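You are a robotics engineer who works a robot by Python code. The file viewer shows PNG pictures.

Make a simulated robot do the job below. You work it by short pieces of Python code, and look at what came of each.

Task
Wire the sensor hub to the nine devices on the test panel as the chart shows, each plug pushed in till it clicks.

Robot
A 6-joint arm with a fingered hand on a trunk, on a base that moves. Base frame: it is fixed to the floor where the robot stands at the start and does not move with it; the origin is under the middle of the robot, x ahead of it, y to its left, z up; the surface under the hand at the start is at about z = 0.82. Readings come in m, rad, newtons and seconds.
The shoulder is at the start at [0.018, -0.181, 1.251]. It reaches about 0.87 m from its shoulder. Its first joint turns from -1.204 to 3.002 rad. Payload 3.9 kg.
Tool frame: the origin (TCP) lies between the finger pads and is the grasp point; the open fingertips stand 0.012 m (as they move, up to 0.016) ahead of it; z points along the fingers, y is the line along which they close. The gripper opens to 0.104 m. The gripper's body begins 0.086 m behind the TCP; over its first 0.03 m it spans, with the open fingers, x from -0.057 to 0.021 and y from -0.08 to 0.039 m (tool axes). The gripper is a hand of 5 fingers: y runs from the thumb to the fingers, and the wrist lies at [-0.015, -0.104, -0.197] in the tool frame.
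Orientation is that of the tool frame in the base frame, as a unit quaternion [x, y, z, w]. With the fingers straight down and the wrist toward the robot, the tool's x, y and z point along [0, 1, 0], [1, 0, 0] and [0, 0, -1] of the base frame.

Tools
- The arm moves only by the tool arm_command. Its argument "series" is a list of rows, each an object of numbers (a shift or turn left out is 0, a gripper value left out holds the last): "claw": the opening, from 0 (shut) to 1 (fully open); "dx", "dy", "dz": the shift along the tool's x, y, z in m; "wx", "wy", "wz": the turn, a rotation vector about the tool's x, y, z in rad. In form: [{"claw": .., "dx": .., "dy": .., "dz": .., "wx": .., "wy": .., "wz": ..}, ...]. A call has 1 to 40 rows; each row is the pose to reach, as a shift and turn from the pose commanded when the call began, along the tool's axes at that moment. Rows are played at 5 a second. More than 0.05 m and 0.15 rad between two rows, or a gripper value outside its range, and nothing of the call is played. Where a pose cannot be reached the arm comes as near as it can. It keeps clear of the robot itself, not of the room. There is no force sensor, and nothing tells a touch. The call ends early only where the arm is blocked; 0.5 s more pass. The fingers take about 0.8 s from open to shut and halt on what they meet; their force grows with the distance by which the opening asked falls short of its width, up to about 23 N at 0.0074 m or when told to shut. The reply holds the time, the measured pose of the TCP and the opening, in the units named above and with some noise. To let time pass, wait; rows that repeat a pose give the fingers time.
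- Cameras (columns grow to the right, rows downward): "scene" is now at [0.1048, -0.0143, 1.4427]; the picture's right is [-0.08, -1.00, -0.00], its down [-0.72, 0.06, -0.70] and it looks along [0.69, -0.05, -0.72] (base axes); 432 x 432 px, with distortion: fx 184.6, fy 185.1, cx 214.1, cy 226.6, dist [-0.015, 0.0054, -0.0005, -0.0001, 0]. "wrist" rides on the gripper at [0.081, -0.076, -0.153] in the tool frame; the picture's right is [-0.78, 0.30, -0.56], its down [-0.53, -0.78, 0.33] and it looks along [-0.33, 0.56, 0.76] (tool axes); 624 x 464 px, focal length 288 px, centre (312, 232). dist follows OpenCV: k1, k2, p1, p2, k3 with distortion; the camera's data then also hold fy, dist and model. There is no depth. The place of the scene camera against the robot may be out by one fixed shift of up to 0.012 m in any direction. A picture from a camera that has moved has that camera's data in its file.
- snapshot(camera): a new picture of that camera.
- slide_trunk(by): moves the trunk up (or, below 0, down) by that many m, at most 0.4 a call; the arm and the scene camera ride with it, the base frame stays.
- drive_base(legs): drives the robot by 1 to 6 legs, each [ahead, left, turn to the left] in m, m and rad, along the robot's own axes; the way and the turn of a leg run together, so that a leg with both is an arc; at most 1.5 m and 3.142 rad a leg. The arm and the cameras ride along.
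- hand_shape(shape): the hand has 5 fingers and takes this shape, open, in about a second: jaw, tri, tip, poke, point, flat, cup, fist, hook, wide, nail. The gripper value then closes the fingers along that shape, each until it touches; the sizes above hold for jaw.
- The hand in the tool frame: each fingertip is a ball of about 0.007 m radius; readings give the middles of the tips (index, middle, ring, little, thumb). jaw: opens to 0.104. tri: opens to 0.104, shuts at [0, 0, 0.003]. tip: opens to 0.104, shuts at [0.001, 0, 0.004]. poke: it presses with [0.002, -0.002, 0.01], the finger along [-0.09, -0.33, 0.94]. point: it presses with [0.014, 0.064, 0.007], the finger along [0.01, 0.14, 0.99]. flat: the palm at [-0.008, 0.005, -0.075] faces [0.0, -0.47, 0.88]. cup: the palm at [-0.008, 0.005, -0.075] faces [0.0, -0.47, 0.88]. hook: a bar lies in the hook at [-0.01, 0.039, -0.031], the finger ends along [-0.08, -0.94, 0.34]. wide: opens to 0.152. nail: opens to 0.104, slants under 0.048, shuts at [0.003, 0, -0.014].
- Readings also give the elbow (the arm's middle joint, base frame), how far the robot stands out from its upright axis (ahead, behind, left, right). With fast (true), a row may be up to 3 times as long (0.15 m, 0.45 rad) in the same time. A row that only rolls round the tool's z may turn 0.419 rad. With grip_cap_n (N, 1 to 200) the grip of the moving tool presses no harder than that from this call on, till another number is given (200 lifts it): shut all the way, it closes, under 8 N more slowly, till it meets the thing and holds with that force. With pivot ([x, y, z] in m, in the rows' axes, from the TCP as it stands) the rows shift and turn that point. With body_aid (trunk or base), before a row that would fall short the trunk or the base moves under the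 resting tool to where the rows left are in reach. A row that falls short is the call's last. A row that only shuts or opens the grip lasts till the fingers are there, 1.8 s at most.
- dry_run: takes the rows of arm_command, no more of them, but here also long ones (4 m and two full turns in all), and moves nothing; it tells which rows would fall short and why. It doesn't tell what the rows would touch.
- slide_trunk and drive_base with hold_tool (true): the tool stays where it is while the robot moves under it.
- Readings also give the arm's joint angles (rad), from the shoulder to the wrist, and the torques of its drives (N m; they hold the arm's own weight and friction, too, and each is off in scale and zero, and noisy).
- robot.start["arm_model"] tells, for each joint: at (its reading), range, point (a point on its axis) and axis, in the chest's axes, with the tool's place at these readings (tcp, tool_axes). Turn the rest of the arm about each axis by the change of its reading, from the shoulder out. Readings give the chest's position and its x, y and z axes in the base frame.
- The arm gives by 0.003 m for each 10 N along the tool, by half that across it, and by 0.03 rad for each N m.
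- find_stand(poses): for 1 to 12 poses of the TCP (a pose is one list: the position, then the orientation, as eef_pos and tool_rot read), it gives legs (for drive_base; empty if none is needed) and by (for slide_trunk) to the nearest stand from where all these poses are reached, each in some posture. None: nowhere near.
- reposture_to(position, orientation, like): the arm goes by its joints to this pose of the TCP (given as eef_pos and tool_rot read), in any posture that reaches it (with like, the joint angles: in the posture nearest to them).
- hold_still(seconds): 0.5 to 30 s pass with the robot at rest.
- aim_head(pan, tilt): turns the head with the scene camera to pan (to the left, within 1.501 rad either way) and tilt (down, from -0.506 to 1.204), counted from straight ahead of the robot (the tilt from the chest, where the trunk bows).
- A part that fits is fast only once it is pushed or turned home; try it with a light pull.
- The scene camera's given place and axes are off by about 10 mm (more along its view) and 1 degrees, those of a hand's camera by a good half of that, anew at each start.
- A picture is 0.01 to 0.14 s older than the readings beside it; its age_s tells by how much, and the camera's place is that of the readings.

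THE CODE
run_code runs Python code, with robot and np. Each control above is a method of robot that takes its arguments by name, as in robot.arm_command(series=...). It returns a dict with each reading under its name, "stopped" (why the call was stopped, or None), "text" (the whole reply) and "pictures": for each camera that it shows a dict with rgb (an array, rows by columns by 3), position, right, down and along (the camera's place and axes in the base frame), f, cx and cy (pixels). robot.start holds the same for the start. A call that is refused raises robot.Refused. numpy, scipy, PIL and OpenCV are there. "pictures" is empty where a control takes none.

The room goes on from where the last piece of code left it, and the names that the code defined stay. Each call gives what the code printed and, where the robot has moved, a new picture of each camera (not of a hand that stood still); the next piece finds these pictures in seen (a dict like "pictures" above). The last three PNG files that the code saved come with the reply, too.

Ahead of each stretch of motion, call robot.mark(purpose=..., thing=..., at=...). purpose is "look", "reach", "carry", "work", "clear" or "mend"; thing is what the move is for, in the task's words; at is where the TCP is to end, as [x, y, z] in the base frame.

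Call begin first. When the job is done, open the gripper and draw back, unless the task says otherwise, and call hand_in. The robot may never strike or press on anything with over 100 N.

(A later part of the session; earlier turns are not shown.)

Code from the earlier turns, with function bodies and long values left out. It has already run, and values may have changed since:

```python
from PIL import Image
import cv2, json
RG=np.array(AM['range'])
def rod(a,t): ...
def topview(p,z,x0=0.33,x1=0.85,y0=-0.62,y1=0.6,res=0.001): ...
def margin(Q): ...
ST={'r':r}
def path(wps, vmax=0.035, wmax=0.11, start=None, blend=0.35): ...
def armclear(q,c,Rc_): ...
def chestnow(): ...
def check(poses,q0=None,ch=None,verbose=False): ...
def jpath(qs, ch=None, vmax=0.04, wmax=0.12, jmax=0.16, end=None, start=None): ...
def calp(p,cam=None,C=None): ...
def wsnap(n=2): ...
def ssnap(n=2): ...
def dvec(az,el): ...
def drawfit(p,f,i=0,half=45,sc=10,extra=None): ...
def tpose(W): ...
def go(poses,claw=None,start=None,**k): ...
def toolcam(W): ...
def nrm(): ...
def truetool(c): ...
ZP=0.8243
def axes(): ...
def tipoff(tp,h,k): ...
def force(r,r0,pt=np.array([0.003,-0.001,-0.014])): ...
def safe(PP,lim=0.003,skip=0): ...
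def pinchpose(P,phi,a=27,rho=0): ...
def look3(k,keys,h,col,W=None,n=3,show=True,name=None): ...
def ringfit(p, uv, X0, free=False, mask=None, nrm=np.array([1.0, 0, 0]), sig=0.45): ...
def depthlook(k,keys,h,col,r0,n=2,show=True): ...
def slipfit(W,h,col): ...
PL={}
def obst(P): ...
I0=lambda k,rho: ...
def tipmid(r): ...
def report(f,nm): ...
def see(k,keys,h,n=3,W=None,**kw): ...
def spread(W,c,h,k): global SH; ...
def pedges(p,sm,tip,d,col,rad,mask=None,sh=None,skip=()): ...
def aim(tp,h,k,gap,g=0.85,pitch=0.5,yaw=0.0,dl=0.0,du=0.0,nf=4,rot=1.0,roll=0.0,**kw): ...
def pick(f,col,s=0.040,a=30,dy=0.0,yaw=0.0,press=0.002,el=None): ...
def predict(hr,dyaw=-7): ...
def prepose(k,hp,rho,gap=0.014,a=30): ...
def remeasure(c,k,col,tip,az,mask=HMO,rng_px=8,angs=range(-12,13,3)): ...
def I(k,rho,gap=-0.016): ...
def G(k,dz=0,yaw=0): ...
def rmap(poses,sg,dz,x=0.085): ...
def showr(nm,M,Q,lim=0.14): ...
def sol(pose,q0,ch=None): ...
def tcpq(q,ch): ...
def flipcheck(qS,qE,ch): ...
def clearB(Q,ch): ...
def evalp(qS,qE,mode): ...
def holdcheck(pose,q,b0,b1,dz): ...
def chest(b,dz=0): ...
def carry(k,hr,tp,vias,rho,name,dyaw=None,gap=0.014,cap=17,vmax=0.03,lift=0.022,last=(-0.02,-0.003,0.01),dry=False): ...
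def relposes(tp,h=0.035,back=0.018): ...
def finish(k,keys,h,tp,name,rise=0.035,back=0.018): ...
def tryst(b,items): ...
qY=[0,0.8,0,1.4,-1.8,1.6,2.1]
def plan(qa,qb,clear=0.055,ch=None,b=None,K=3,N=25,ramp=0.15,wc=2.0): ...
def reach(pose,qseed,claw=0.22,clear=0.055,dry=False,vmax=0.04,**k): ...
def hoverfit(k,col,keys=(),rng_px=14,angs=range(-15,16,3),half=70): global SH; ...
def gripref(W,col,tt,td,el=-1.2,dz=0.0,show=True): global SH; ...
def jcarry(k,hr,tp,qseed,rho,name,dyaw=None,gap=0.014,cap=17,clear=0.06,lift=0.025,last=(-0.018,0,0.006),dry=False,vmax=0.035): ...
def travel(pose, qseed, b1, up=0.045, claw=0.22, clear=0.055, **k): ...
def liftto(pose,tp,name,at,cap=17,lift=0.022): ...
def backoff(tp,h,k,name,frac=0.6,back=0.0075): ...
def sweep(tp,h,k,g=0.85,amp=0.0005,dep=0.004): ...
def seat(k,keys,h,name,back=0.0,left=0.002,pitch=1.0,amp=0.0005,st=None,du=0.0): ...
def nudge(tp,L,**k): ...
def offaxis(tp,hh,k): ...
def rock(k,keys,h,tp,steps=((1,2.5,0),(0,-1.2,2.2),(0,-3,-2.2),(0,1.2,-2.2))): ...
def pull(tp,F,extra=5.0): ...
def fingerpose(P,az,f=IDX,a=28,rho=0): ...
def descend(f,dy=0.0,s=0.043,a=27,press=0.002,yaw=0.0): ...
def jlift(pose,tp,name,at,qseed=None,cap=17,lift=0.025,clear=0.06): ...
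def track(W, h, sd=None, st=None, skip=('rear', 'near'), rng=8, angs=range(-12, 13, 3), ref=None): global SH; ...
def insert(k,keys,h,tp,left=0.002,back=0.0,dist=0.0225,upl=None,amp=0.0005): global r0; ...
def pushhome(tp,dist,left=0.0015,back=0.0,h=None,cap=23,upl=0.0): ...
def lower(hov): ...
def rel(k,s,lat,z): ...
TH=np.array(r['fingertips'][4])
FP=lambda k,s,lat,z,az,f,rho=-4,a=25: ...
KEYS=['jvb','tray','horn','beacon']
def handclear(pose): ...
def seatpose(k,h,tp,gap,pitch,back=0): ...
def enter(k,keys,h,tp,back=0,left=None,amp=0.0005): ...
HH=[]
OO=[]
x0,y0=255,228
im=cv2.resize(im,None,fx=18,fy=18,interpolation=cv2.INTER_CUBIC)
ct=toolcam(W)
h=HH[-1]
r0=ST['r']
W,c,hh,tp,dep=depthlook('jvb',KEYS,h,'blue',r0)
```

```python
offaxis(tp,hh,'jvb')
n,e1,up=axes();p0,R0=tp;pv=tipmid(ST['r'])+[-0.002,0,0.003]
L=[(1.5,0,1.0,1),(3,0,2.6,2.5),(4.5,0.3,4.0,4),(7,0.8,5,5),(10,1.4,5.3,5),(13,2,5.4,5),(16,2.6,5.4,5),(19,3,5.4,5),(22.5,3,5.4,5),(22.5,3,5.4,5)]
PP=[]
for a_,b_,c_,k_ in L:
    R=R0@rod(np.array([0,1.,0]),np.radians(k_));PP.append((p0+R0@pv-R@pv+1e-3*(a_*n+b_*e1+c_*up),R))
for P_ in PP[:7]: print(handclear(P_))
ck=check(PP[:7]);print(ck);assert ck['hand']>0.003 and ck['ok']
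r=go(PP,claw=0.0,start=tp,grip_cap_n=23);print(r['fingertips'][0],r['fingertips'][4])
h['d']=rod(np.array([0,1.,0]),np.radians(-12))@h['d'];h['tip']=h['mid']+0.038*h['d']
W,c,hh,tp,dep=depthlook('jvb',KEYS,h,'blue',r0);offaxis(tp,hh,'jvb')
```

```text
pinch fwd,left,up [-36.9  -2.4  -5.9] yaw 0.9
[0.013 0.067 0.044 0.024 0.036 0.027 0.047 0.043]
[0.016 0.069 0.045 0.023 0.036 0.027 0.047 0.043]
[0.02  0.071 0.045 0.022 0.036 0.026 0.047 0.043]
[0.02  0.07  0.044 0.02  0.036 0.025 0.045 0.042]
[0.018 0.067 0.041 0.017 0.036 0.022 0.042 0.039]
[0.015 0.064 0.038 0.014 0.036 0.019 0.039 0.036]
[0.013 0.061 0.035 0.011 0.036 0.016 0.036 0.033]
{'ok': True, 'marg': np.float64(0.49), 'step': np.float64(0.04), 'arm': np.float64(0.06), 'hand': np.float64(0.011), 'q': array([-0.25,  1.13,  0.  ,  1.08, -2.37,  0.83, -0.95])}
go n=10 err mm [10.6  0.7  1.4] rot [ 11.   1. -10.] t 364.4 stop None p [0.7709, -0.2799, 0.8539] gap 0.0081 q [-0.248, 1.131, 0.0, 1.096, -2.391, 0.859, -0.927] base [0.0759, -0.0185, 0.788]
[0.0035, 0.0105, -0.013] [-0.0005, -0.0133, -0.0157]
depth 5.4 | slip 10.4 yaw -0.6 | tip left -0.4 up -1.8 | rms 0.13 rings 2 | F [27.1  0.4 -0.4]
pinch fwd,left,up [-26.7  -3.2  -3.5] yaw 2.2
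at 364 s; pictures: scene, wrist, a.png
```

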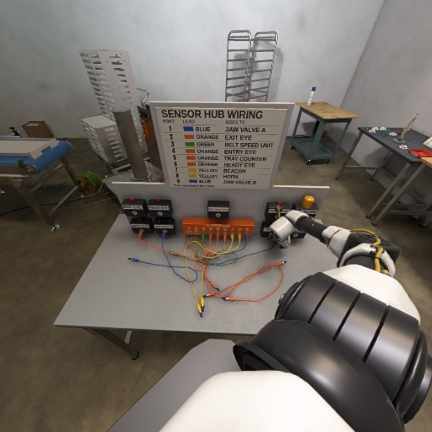

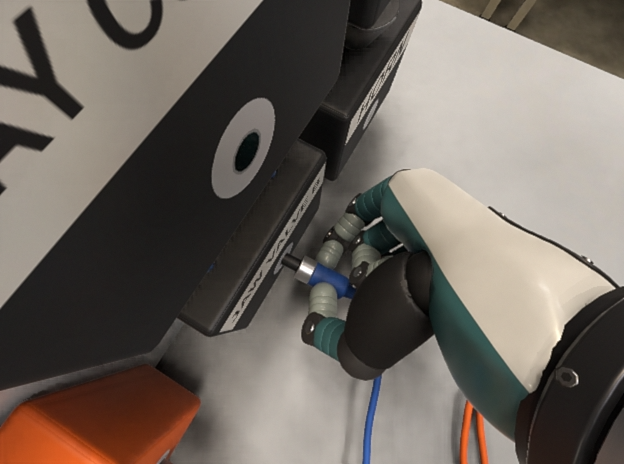

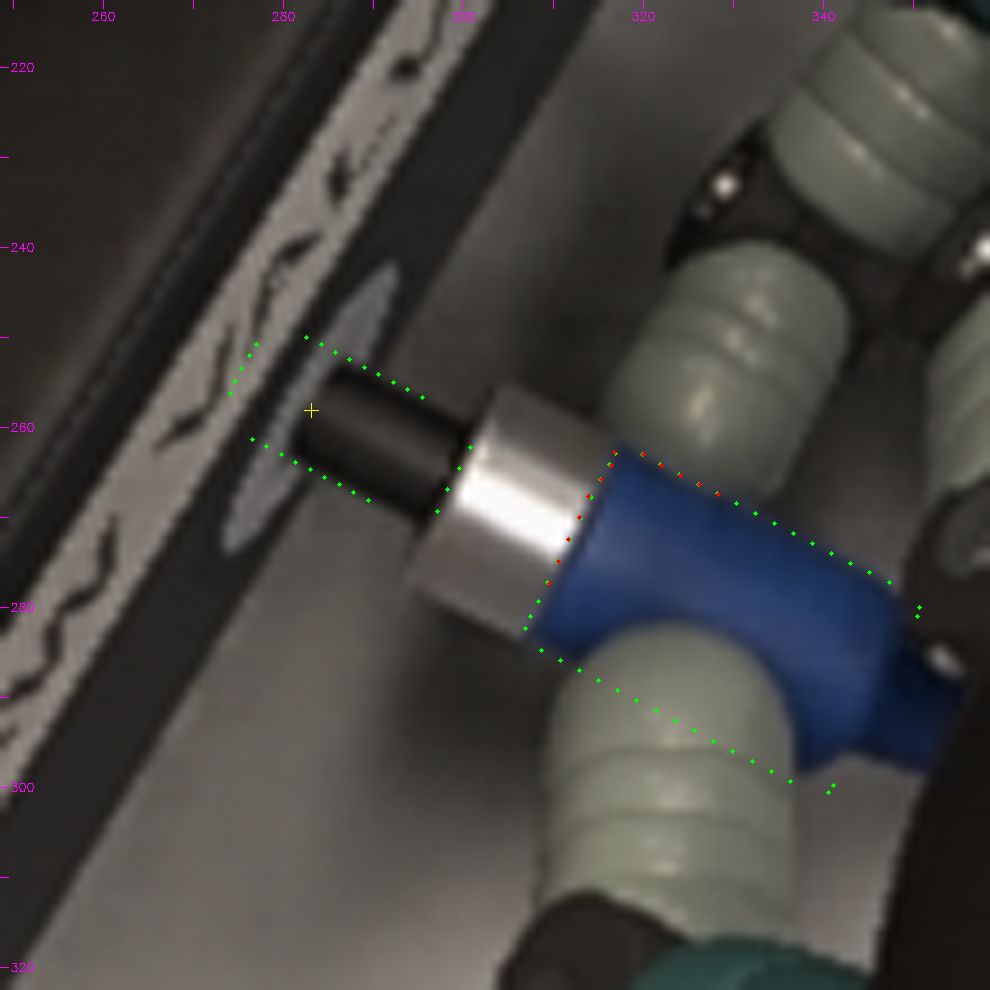

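```python
def wig(tp,L,**k):
    # L rows: fwd,left,up (mm), back-tilt, yaw to the left (deg), about the pinch
    n,e1,up=axes();p0,R0=tp;pv=tipmid(ST['r'])+[-0.002,0,0.003];PP=[]
    for a_,b_,c_,k_,y_ in L:
        R=rod(up,np.radians(y_))@R0@rod(np.array([0,1.,0]),np.radians(k_));PP.append((p0+R0@pv-R@pv+1e-3*(a_*n+b_*e1+c_*up),R))
    ck=check(PP);assert ck['ok'] and ck['marg']>0.05,ck
    r=go(PP,start=tp,**k);print('  tips',r['fingertips'][0],r['fingertips'][4]);return r
robot.mark(purpose='mend',thing='blue plug into jaw valve B',at=tp[0].tolist())
wig(tp,[(-4,0,0,0,0),(-7,0.3,0.8,0,-2),(-8,0.8,1.8,0,-4),(-8,1.0,2.0,0,-5),(-8,1.0,2.0,0,-5)])
h=dict(h,tip=hh['tip'],d=hh['d'],mid=hh['mid'])
W,c,hh,tp,dep=depthlook('jvb',KEYS,h,'blue',r0); offaxis(tp,hh,'jvb'); print(handclear(tp))
```

```text
go n=5 err mm [-7.9 -4.3 -2.4] rot [-4.  1.  7.] t 365.6 stop None p [0.7712, -0.2779, 0.8577] gap 0.0077 q [-0.255, 1.143, 0.0, 1.148, -2.424, 0.929, -0.803] base [0.0764, -0.0185, 0.788]
  tips [0.0029, 0.0109, -0.0129] [0.0002, -0.0131, -0.0155]
depth 7.5 | slip -1.4 yaw 0.2 | tip left -0.7 up 1.9 | rms 0.18 rings 2 | F [5.1 2.2 2.4]
pinch fwd,left,up [-26.   -1.1  -0. ] yaw -2.5
[0.014 0.062 0.04  0.019 0.039 0.023 0.036 0.035]
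at 366 s; pictures: scene, wrist, a.png
```

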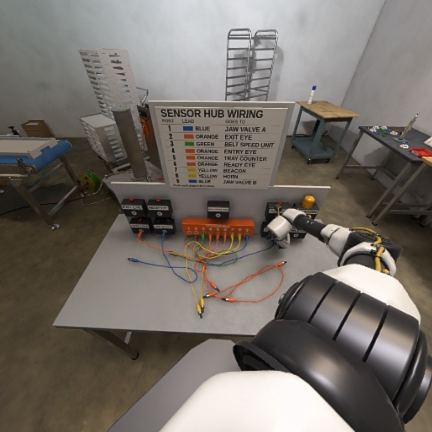

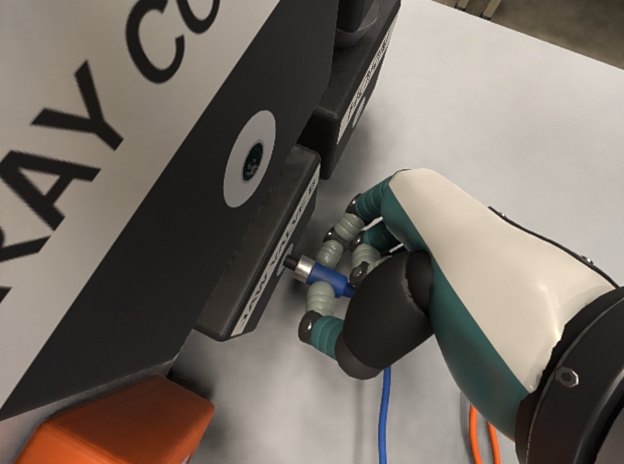

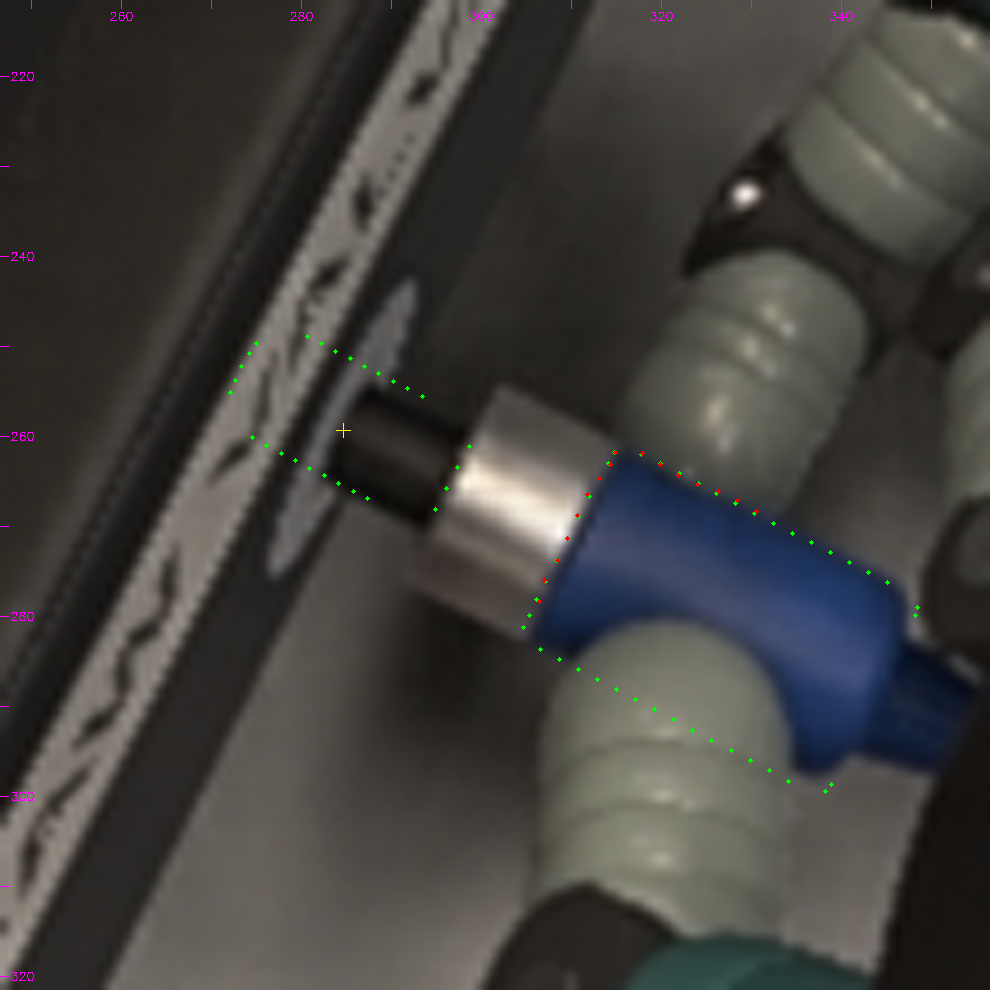

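```python
robot.mark(purpose='work',thing='blue plug into jaw valve B',at=(tp[0]+0.009*nrm()).tolist())
wig(tp,[(2,0.3,0.1,0.7,0),(4.5,0.6,0.3,1.4,0),(7,0.9,0.6,2,0),(9.5,1.2,0.9,2,0),(12,1.5,1.1,2,0),(14,1.7,1.2,2,0),(14,1.7,1.2,2,0)])
W,c,hh,tp,dep=depthlook('jvb',KEYS,h,'blue',r0);offaxis(tp,hh,'jvb');print(handclear(tp))
```

```text
go n=7 err mm [ 3.7 -2.3 -0.5] rot [ 6. -2. -6.] t 367.8 stop None p [0.7825, -0.2764, 0.8589] gap 0.0085 q [-0.195, 1.11, 0.0, 1.107, -2.477, 0.925, -0.806] base [0.0763, -0.0185, 0.788]
  tips [0.0029, 0.0109, -0.0129] [0.001, -0.0132, -0.0158]
depth 15.4 | slip 1.2 yaw -0.9 | tip left -1.0 up 3.1 | rms 0.34 rings 1 | F [14.8  3.9  2.1]
pinch fwd,left,up [-15.1  -0.9   0.6] yaw -2.6
[0.01  0.056 0.032 0.009 0.037 0.014 0.027 0.027]
at 368 s; pictures: scene, wrist, a.png
```

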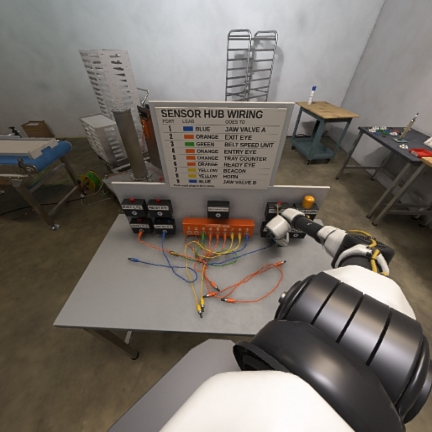

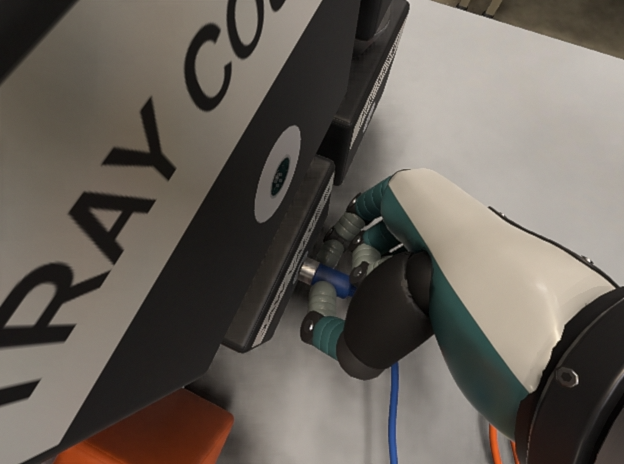

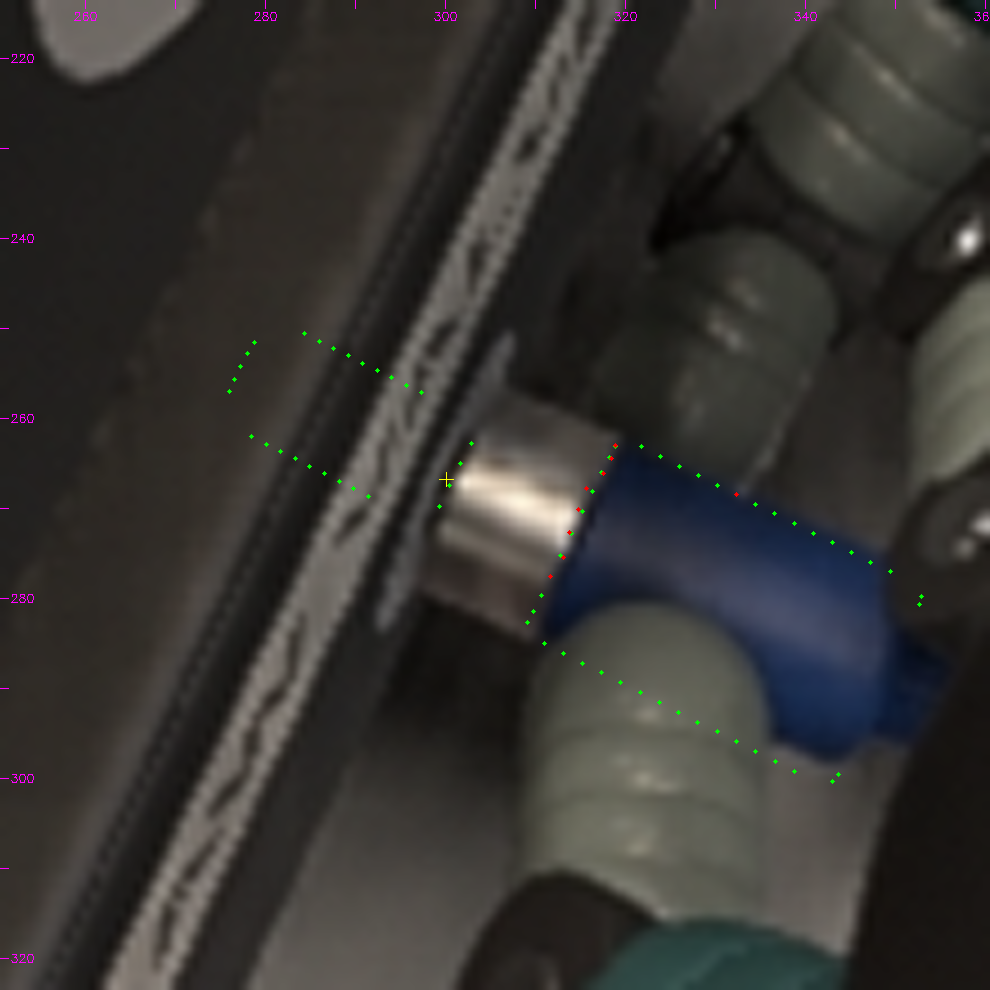

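```python
h=dict(h,mid=hh['mid']);h['d']=rod(np.array([0,1.,0]),np.radians(-4))@hh['d'];h['tip']=h['mid']+0.038*h['d']
wig(tp,[(1.2,0,0,0,0),(2.2,0,0,0,0)])
W,c,hh,tp,dep=depthlook('jvb',KEYS,h,'blue',r0)
W,c,tp=finish('jvb',KEYS,h,tp,'B2',0.033,0.02)
```

```text
go n=2 err mm [ 2.3 -3.7 -1.7] rot [ 2. -3.  1.] t 368.4 stop None p [0.7827, -0.2765, 0.8591] gap 0.0084 q [-0.19, 1.108, 0.0, 1.101, -2.477, 0.923, -0.812] base [0.0762, -0.0185, 0.788]
  tips [0.0029, 0.0109, -0.0129] [0.001, -0.0132, -0.0158]
depth 15.7 | slip 0.2 yaw -1.3 | tip left 0.6 up 1.1 | rms 0.24 rings 1 | F [15.   2.9  3.5]
go n=3 err mm [-8.2 -3.9 -3.9] rot [-2. -5.  8.] t 369.2 stop None p [0.78, -0.2779, 0.8598] gap 0.0076 q [-0.237, 1.131, 0.0, 1.141, -2.471, 0.911, -0.768] base [0.0765, -0.0185, 0.788]
depth 15.9 | slip -2.0 yaw 2.0 | tip left -1.2 up -0.1 | rms 0.17 rings 1 | F [-7.5  3.9  4.1]
go n=5 err mm [ 3.6 -3.1 -1.1] rot [-2. -1. -1.] t 370.7 stop None p [0.7571, -0.2881, 0.8894] gap 0.0234 q [-0.515, 1.354, 0.0, 1.302, -2.313, 0.841, -0.546] base [0.0761, -0.0185, 0.788]
HELD, released
rings {'tray': 0.0, 'horn': 0.01} e [ 0.4 -1.  -0.2 -0.2  0.5  0.4]
at 371 s; pictures: scene, wrist, a.png
```

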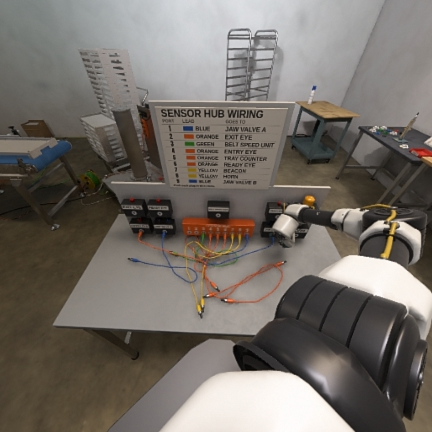

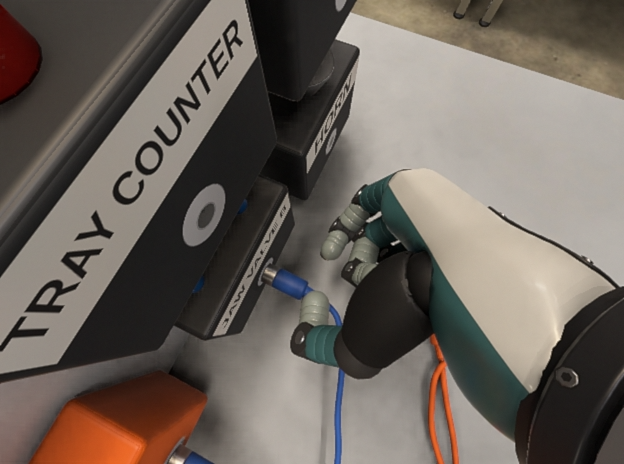

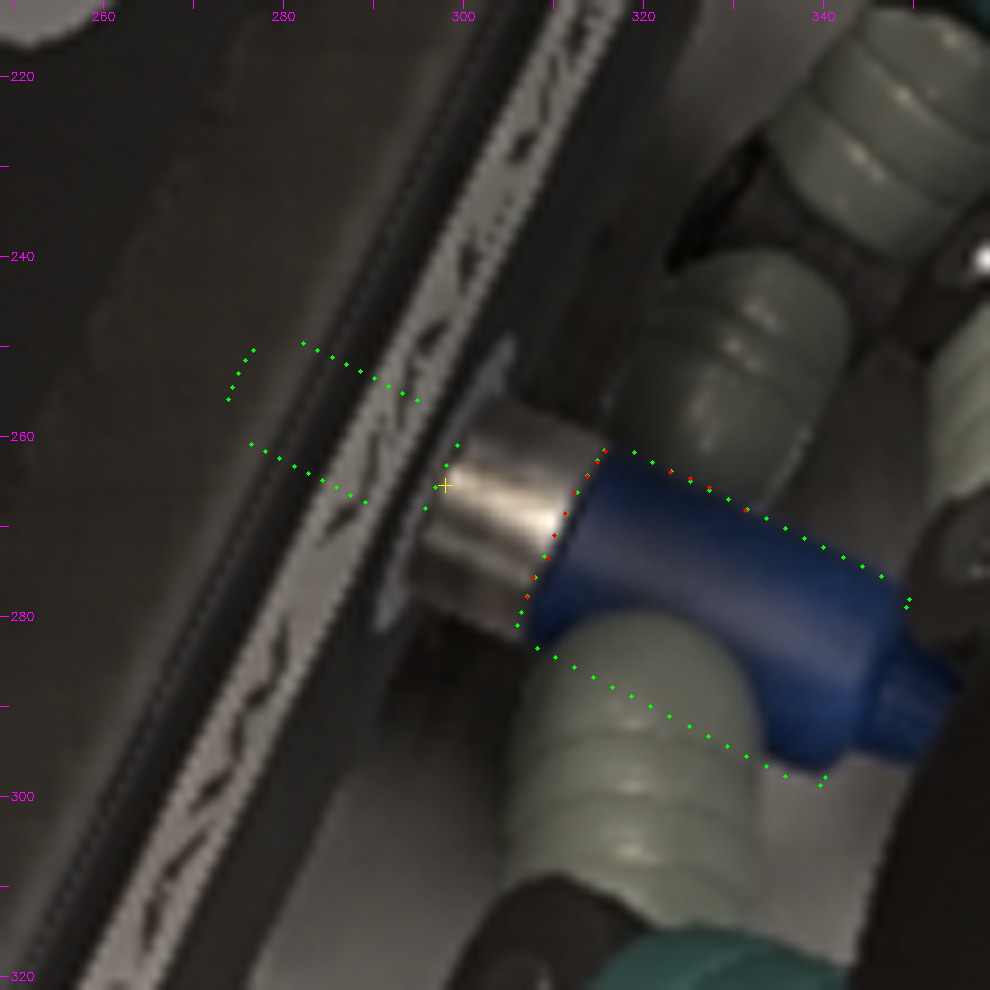

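```python
S=ssnap(10);cs=calp(S);Image.fromarray(topview(cs,0.826,0.36,0.82,-0.36,0.28,0.0005)).save('a.png')
```

```text
at 371 s; pictures: a.png
```

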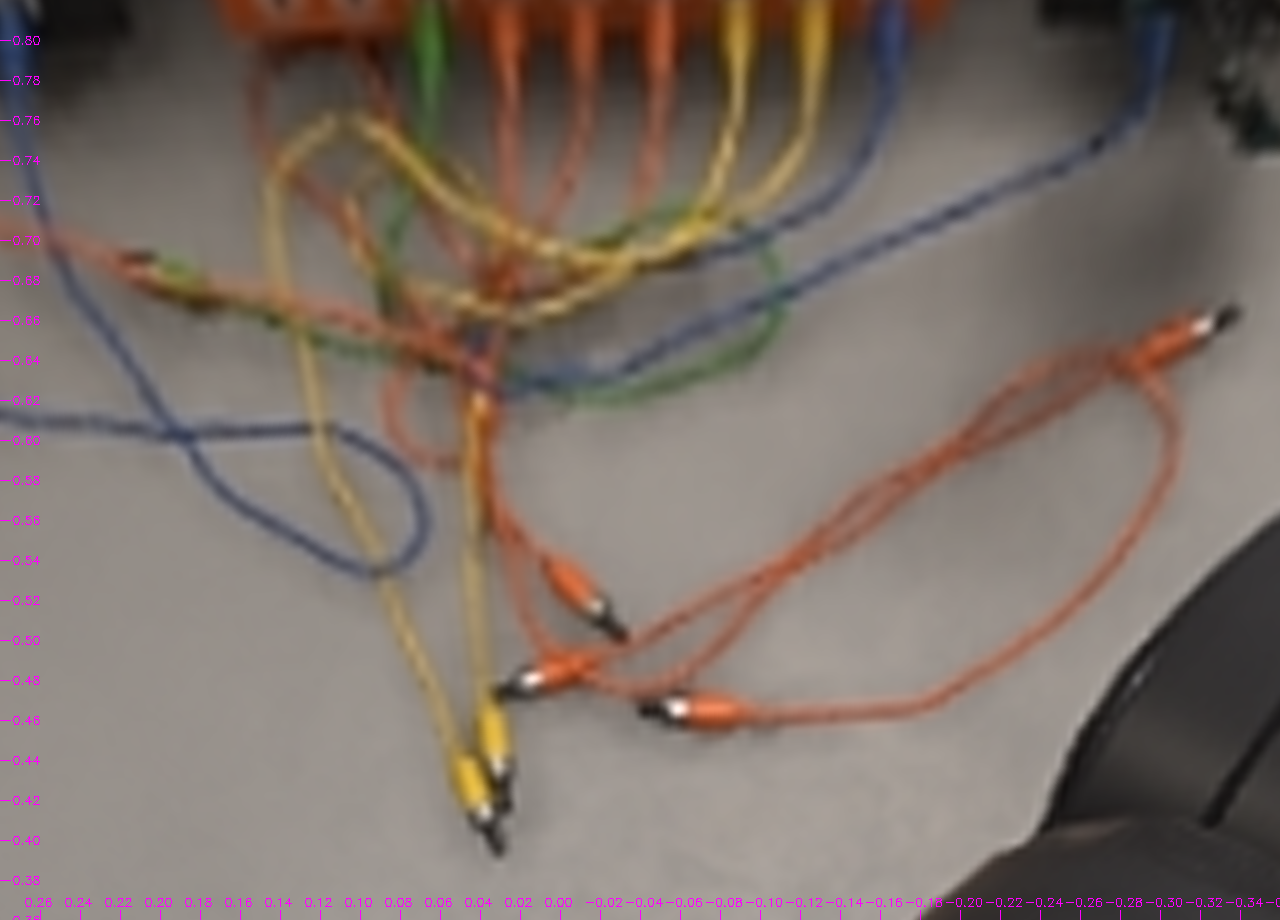

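```python
PL['Y1b']=(np.array([0.396,0.032,ZP]),dvec(np.radians(-157),0));PL['Y2b']=(np.array([0.415,0.029,ZP]),dvec(np.radians(-172),0))
hov=fingerpose(rel('Y1b',0.004,0.006,0.858),-162,f=TH,a=26,rho=-4)
robot.mark(purpose='reach',thing='yellow lead from port 8',at=hov[0].tolist())
r=reach(hov,qY,claw=0.72,clear=0.065)
W=wsnap(3);c=calp(W);Image.fromarray(topview(c,0.824,0.34,0.56,-0.06,0.18,0.00024)).save('a.png')
```

```text
plan: short 0.001 len 0.53 z 0.860..0.897
26 {'ok': True, 'marg': np.float64(0.36), 'step': np.float64(0.16), 'arm': np.float64(0.087), 'hand': np.float64(0.046), 'q': array([-0.06,  0.41,  0.  ,  1.49, -1.9 ,  1.52,  2.07])}
go n=26 err mm [ 0.1 -1.1  0.3] rot [4. 4. 3.] t 376.9 stop None p [0.3845, 0.083, 0.8636] gap 0.0745 q [-0.054, 0.41, 0.0, 1.503, -1.899, 1.527, 2.08] base [0.0762, -0.0185, 0.788]
at 377 s; pictures: scene, wrist, a.png
```

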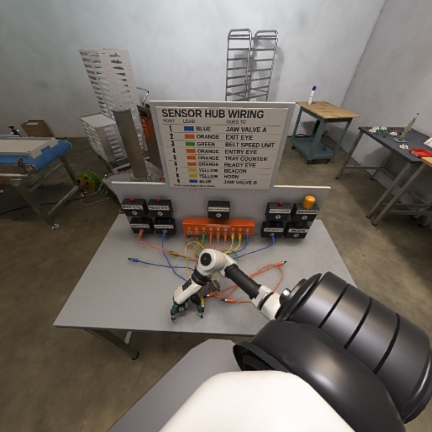

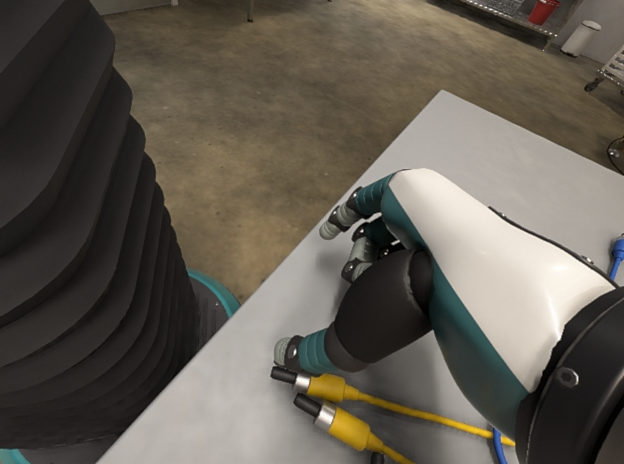

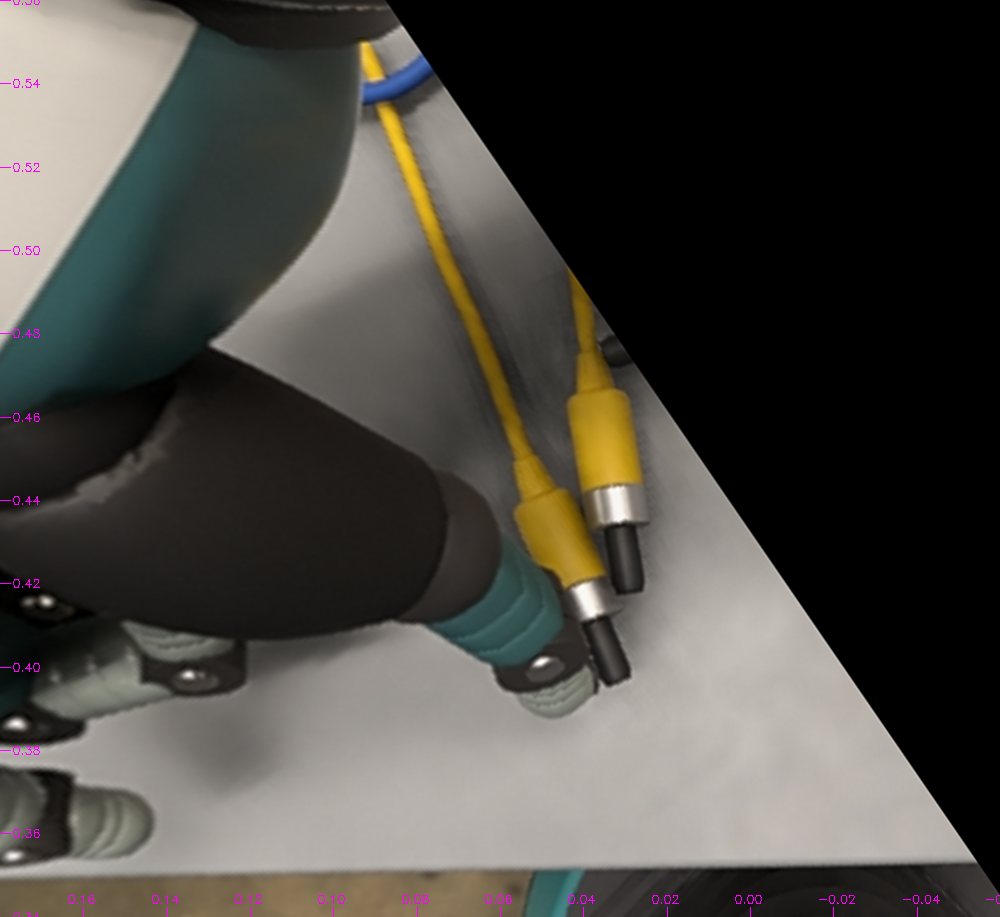

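```python
tp=truetool(c);ra=ST['r']
Ls=[(0.399,0.024,0.850,-162),(0.399,0.019,0.839,-162),(0.399,0.020,0.8305,-162),(0.399,0.028,0.8298,-163),(0.398,0.039,0.8298,-164),(0.397,0.050,0.8298,-166),(0.397,0.057,0.8298,-168),(0.401,0.052,0.839,-170),(0.416,0.048,0.846,-172),(0.426,0.047,0.841,-174),(0.428,0.048,0.8315,-175),(0.428,0.056,0.8303,-176),(0.428,0.066,0.8303,-176),(0.428,0.076,0.8303,-176),(0.428,0.083,0.8303,-176),(0.428,0.081,0.836,-176),(0.428,0.077,0.850,-176)]
PP=[fingerpose(x[:3],x[3],f=TH,a=27,rho=-4) for x in Ls];print(check(PP))
PL['Y1b']=(np.array([0.390,0.098,ZP]),dvec(np.radians(178),0));hov=G('Y1b',0.03)
P2=path([hov],vmax=0.018,wmax=0.1,start=PP[-1])
robot.mark(purpose='work',thing='yellow plug, parted from the other yellow one',at=PP[14][0].tolist())
r=go(PP+P2+[P2[-1]],claw=[0.72]*len(PP)+[0.22]*(len(P2)+1),start=tp);print(r['fingertips'][4],force(r,ra)[0])
W,c,f=hoverfit('Y1b','yellow')
S=ssnap(6);A=topview(c,0.824,0.34,0.54,-0.02,0.16,0.00027);B=topview(calp(S),0.824,0.34,0.54,-0.02,0.16,0.00027);Image.fromarray(np.hstack([A,B])).save('b.png')
```

```text
{'ok': True, 'marg': np.float64(0.49), 'step': np.float64(0.05), 'arm': np.float64(0.083), 'hand': np.float64(0.029), 'q': array([ 0.02,  0.4 ,  0.  ,  1.37, -1.89,  1.37,  2.19])}
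go n=20 err mm [ 1.9 -0.3  0.8] rot [ 2. -5. -4.] t 381.4 stop None p [0.4244, 0.099, 0.8439] gap 0.0278 q [-0.038, 0.431, 0.0, 1.396, -1.874, 1.319, 2.307] base [0.0762, -0.0185, 0.788]
[0.0025, -0.0238, -0.0163] [ 0.9 -1.7  1.1]
NO RINGS
plug [0.3801 0.0945 0.824 ] z30 0.8242 [179.3  -0.3] n 58 rms 0.26 sc 2522 | in tool mid [-4.3 -5.6 18.1] [ 0.86  -0.025  0.509]
at 381 s; pictures: scene, wrist, a.png, b.png
```

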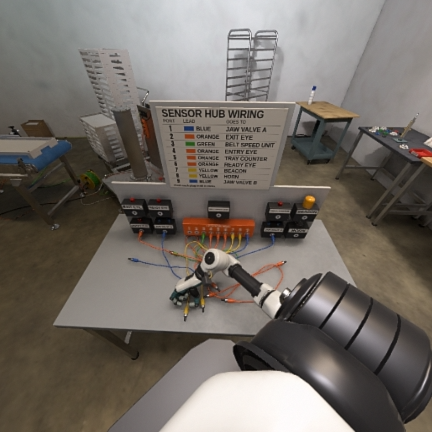

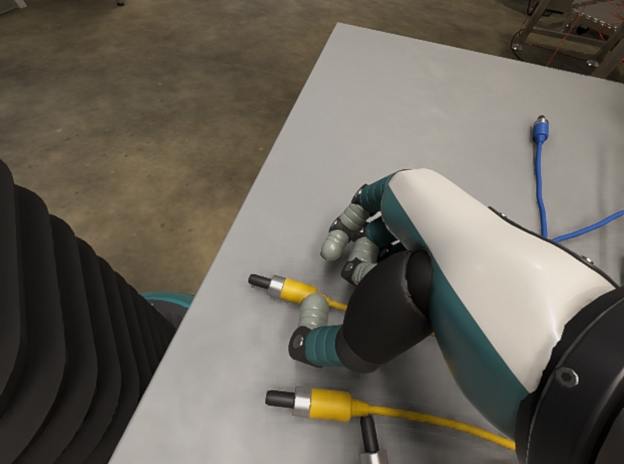

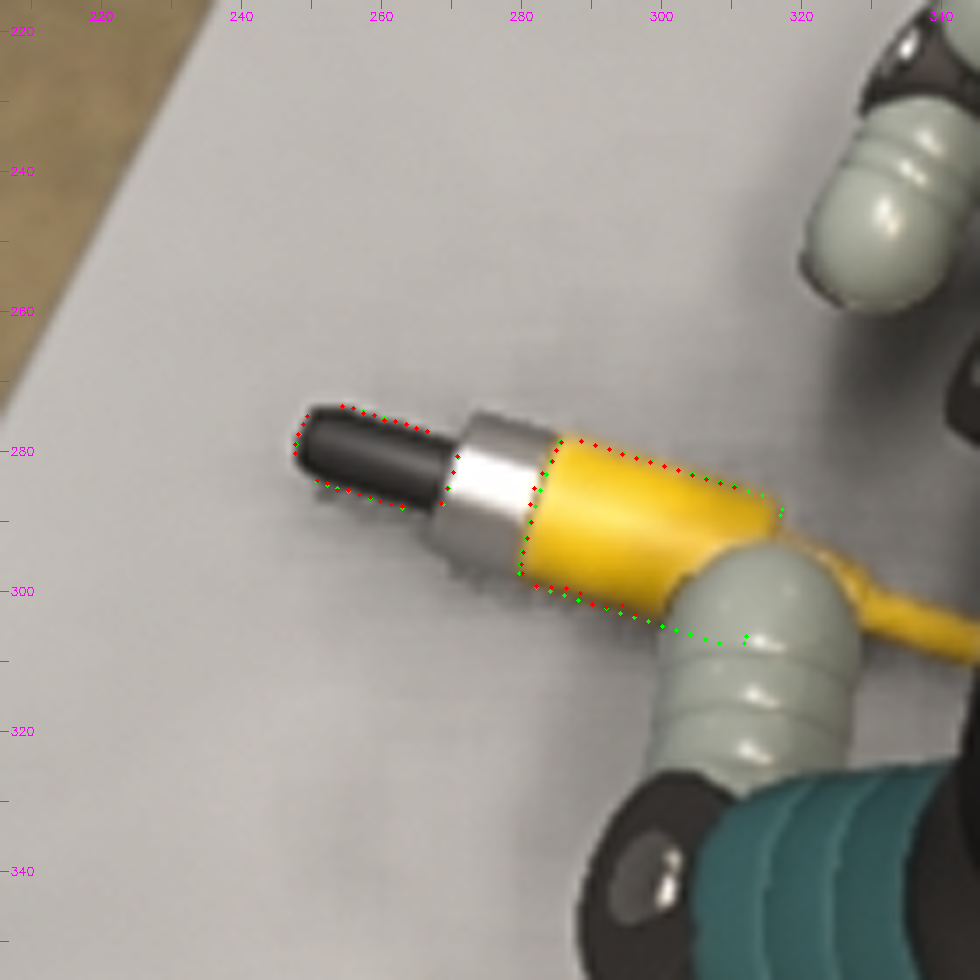

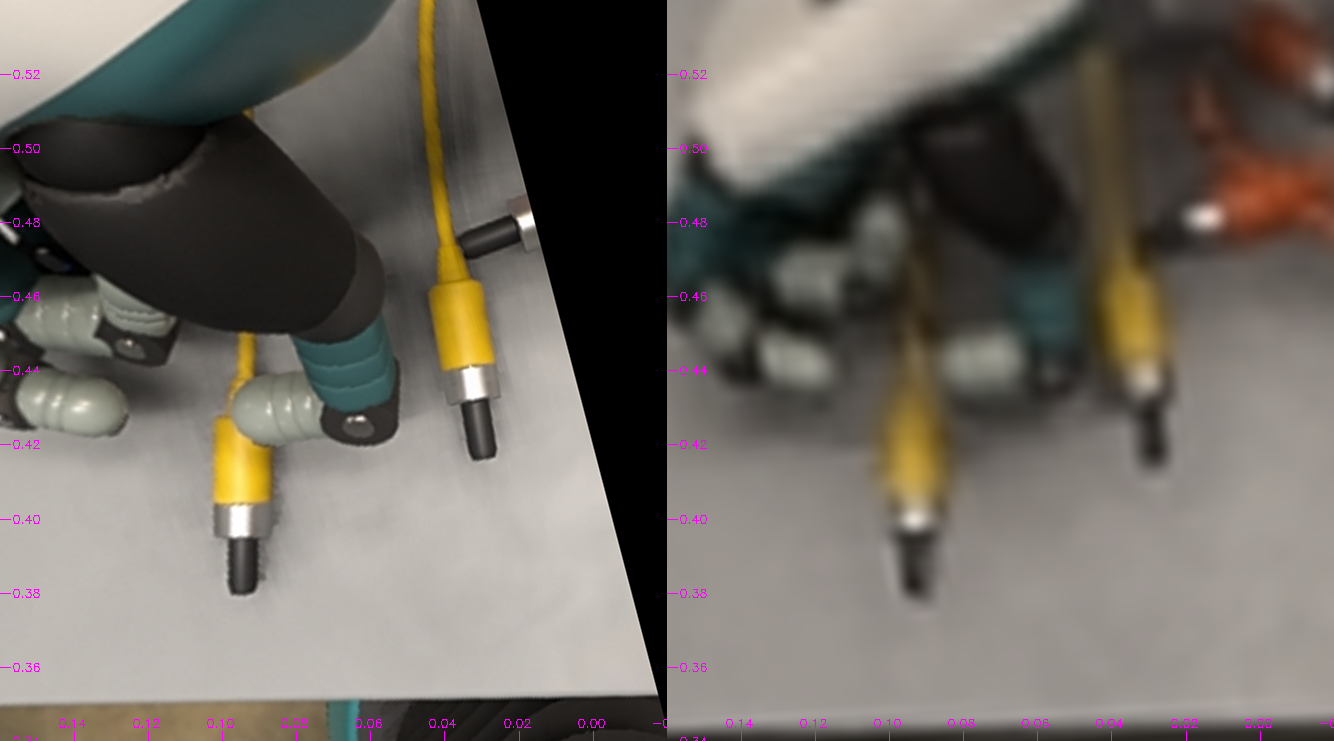

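```python
robot.mark(purpose='reach',thing='yellow lead from port 8',at=[0.417,0.095,0.816])
hr,tp=pick(f,'yellow',a=31.5,yaw=1,s=0.0415,press=0.0015)
Image.fromarray(drawfit(hr['cW'],hr,0,55,9)).save('a.png')
print(RG)
def posefor(P,az,pitch,rho,h=None):
    return pinchpose(P,az,30+pitch,rho)
for P,az in(([0.48,-0.03,0.885],-145),([0.53,-0.13,0.885],-120),([0.57,-0.23,0.885],-100),([0.61,-0.33,0.88],-90),([0.64,-0.43,0.875],-85),([0.64,-0.43,0.875],-65),([0.66,-0.45,0.875],-55)):
    o=[]
    for pitch in(5,-5,-15):
        for rho in(-10,0,15,30):
            qq,ok=sol(posefor(P,az,pitch,rho),np.array([0,0.8,0,1.1,-2.2,1.6,np.interp(az,[-150,-50],[1.8,0])]))
            o.append('%s%.2f'%('' if ok else 'x',min(margin(qq),1.5-qq[1])))
        o.append('|')
    print(P,az,' '.join(o))
```

```text
go n=6 err mm [-4.6  0.5 -3.1] rot [ 2.  5. -2.] t 383.1 stop None p [0.4222, 0.0955, 0.8162] gap 0.0224 q [-0.014, 0.394, 0.0, 1.276, -1.883, 1.33, 2.192] base [0.0762, -0.0185, 0.788]
  tips [0.0023, 0.0183, -0.0133] [0.0014, -0.0186, -0.0156] tq [7.63, 6.07, 0.02, 5.57, 1.34, -0.08, 0.03]
  F [-0.4  0.8 -0.7]
closed gap 0.0085 [0.0028, 0.0116, -0.0136] [0.0034, -0.0137, -0.0156]
in hand tip [38.4 -2.4 12.8] mid [ 5.5 -1.8 -6.2] yaw -1.0 tilt 30.0 n 52 rms 0.20 sd 0.73
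ref tip [38.5 -2.9 11.9] s 44.1 axis-tips [-2.1 -1.3  3.4] yaw -0.7 tilt 31.6 n 52 rms 0.19 sd [0.12 0.18 0.35]
  shape {'s1': 16.56, 's2': 25.08, 'rb': 7.09, 'rp': 3.89}
[[-1.1519  2.9671]
 [-0.4014  2.5656]
 [ 0.      0.    ]
 [ 0.0349  2.5133]
 [-2.8623  2.8623]
 [-2.0071  2.0071]
 [-3.002   3.002 ]]
[0.48, -0.03, 0.885] -145 0.05 0.08 0.06 x0.00 | 0.21 0.23 0.19 0.07 | 0.40 0.42 0.34 0.18 |
[0.53, -0.13, 0.885] -120 x0.00 x0.00 x0.00 x0.00 | x0.00 x0.00 0.08 0.12 | 0.03 0.15 0.28 0.32 |
[0.57, -0.23, 0.885] -100 x0.00 x0.00 x0.00 0.15 | x0.00 x0.00 0.15 0.36 | x0.00 0.06 0.35 0.30 |
[0.61, -0.33, 0.88] -90 x0.00 0.00 0.18 0.38 | 0.00 0.06 0.32 0.23 | 0.02 0.12 0.31 x-0.05 |
[0.64, -0.43, 0.875] -85 x-0.32 x-0.15 0.40 0.28 | x0.08 x-0.24 0.35 0.17 | x0.04 x-0.32 0.31 0.05 |
[0.64, -0.43, 0.875] -65 x0.00 0.23 0.32 0.13 | 0.04 0.33 0.25 x-0.06 | -0.09 0.29 0.23 x0.01 |
[0.66, -0.45, 0.875] -55 x0.00 0.21 0.29 0.10 | 0.01 0.35 0.24 x-0.05 | x-0.08 0.26 0.24 x-0.01 |
at 385 s; pictures: scene, wrist, a.png
```

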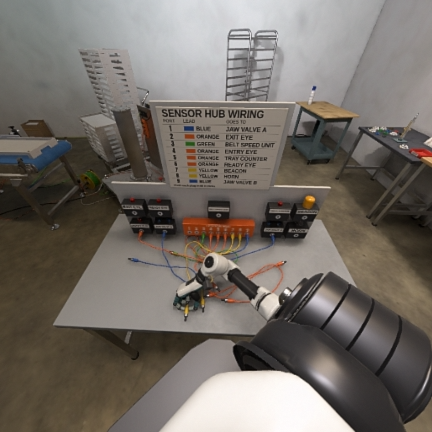

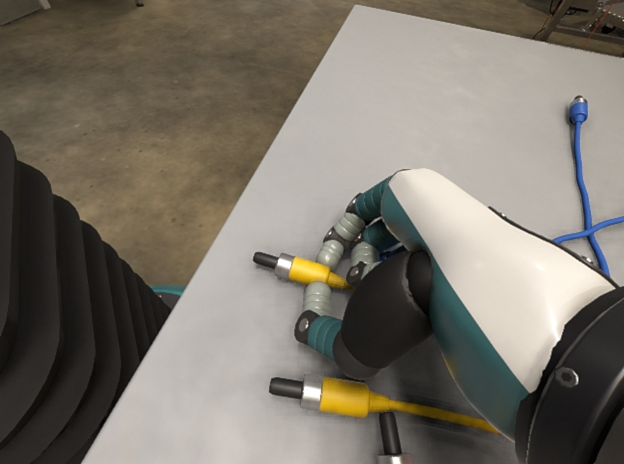

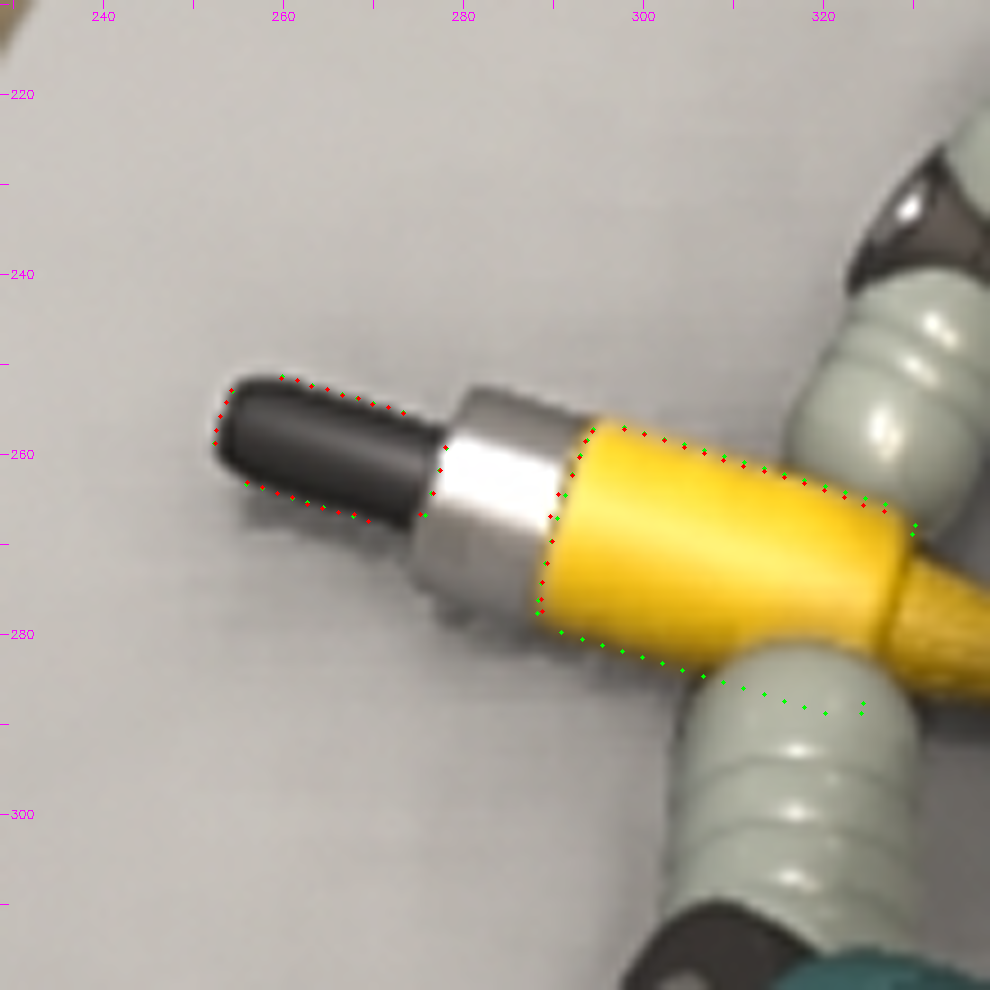

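```python
def way(wps,tp,name,lift=0.025,cap=17,dry=False,vmax=0.03,claw=0.0,a0=30,mark=True):
    q=np.array(ST['r']['joint angles']);c0=tcpq(q,chestnow());Q=[q]
    if lift: Q.append(sol((c0[0]+[0,0,lift],c0[1]),q)[0])
    for w in wps:
        pose=w if len(w)==2 else pinchpose(w[0],w[1],a0+w[2],w[3]);qq,ok=sol(pose,Q[-1]);assert ok,(w,qq);Q.append(qq)
    PP,Qs=jpath(Q,end=pose,start=tp,vmax=vmax,wmax=0.13);ck=check(PP[1:]);print(len(PP),ck,'q2max %.2f'%Qs[:,1].max())
    if dry: return PP
    assert ck['ok'] and ck['marg']>0.05 and ck['arm']>0.012 and ck['hand']>0.004 and len(PP)<=40 and np.abs(ck['q']-Q[-1]).max()<0.1
    if mark: robot.mark(purpose='carry',thing=name,at=pose[0].tolist())
    return go(PP,claw=claw,start=tp,grip_cap_n=cap)
WP=[([0.445,0.045,0.878],-163,-3,0),([0.48,-0.03,0.887],-145,-7,6),([0.53,-0.13,0.89],-120,-9,20),([0.57,-0.23,0.888],-100,-4,24),([0.605,-0.32,0.885],-90,2,24)]
PP=way(WP+[([0.63,-0.42,0.88],-85,5,18),([0.635,-0.47,0.875],-85,5,16)],tp,'',dry=True)
r=way(WP,tp,'yellow lead from port 8 to the horn');rb=r
W=wsnap(2);h=track(W,predict(hr,-3),st=0.004);tp=truetool(calp(W))
S=ssnap(4);Image.fromarray(topview(calp(S),0.826,0.3,0.85,-0.55,0.55,0.001)).save('a.png')
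```

```text
24 {'ok': True, 'marg': np.float64(0.17), 'step': np.float64(0.12), 'arm': np.float64(0.051), 'hand': np.float64(0.041), 'q': array([-0.17,  1.12,  0.  ,  0.71, -2.28,  1.51,  0.26])} q2max 1.14
19 {'ok': True, 'marg': np.float64(0.17), 'step': np.float64(0.11), 'arm': np.float64(0.077), 'hand': np.float64(0.04), 'q': array([-0.28,  1.12,  0.  ,  1.26, -2.17,  1.64,  0.81])} q2max 1.12
go n=19 err mm [-2.7  1.  -0.2] rot [-2.  2. -1.] t 389.8 stop None p [0.6097, -0.325, 0.8757] gap 0.0074 q [-0.29, 1.134, 0.0, 1.285, -2.157, 1.641, 0.836] base [0.0762, -0.0185, 0.788]
track tip [38.6 -3.4 11.4] s 43.5 axis-tips [-2.  -1.6  3.3] yaw -0.6 tilt 30.9 n 52 rms 0.32 sd [0.12 0.15 0.3 ]
   tip off ref plane: free -0.4 used -0.4 (tip edges 5)
at 390 s; pictures: scene, wrist, a.png
```

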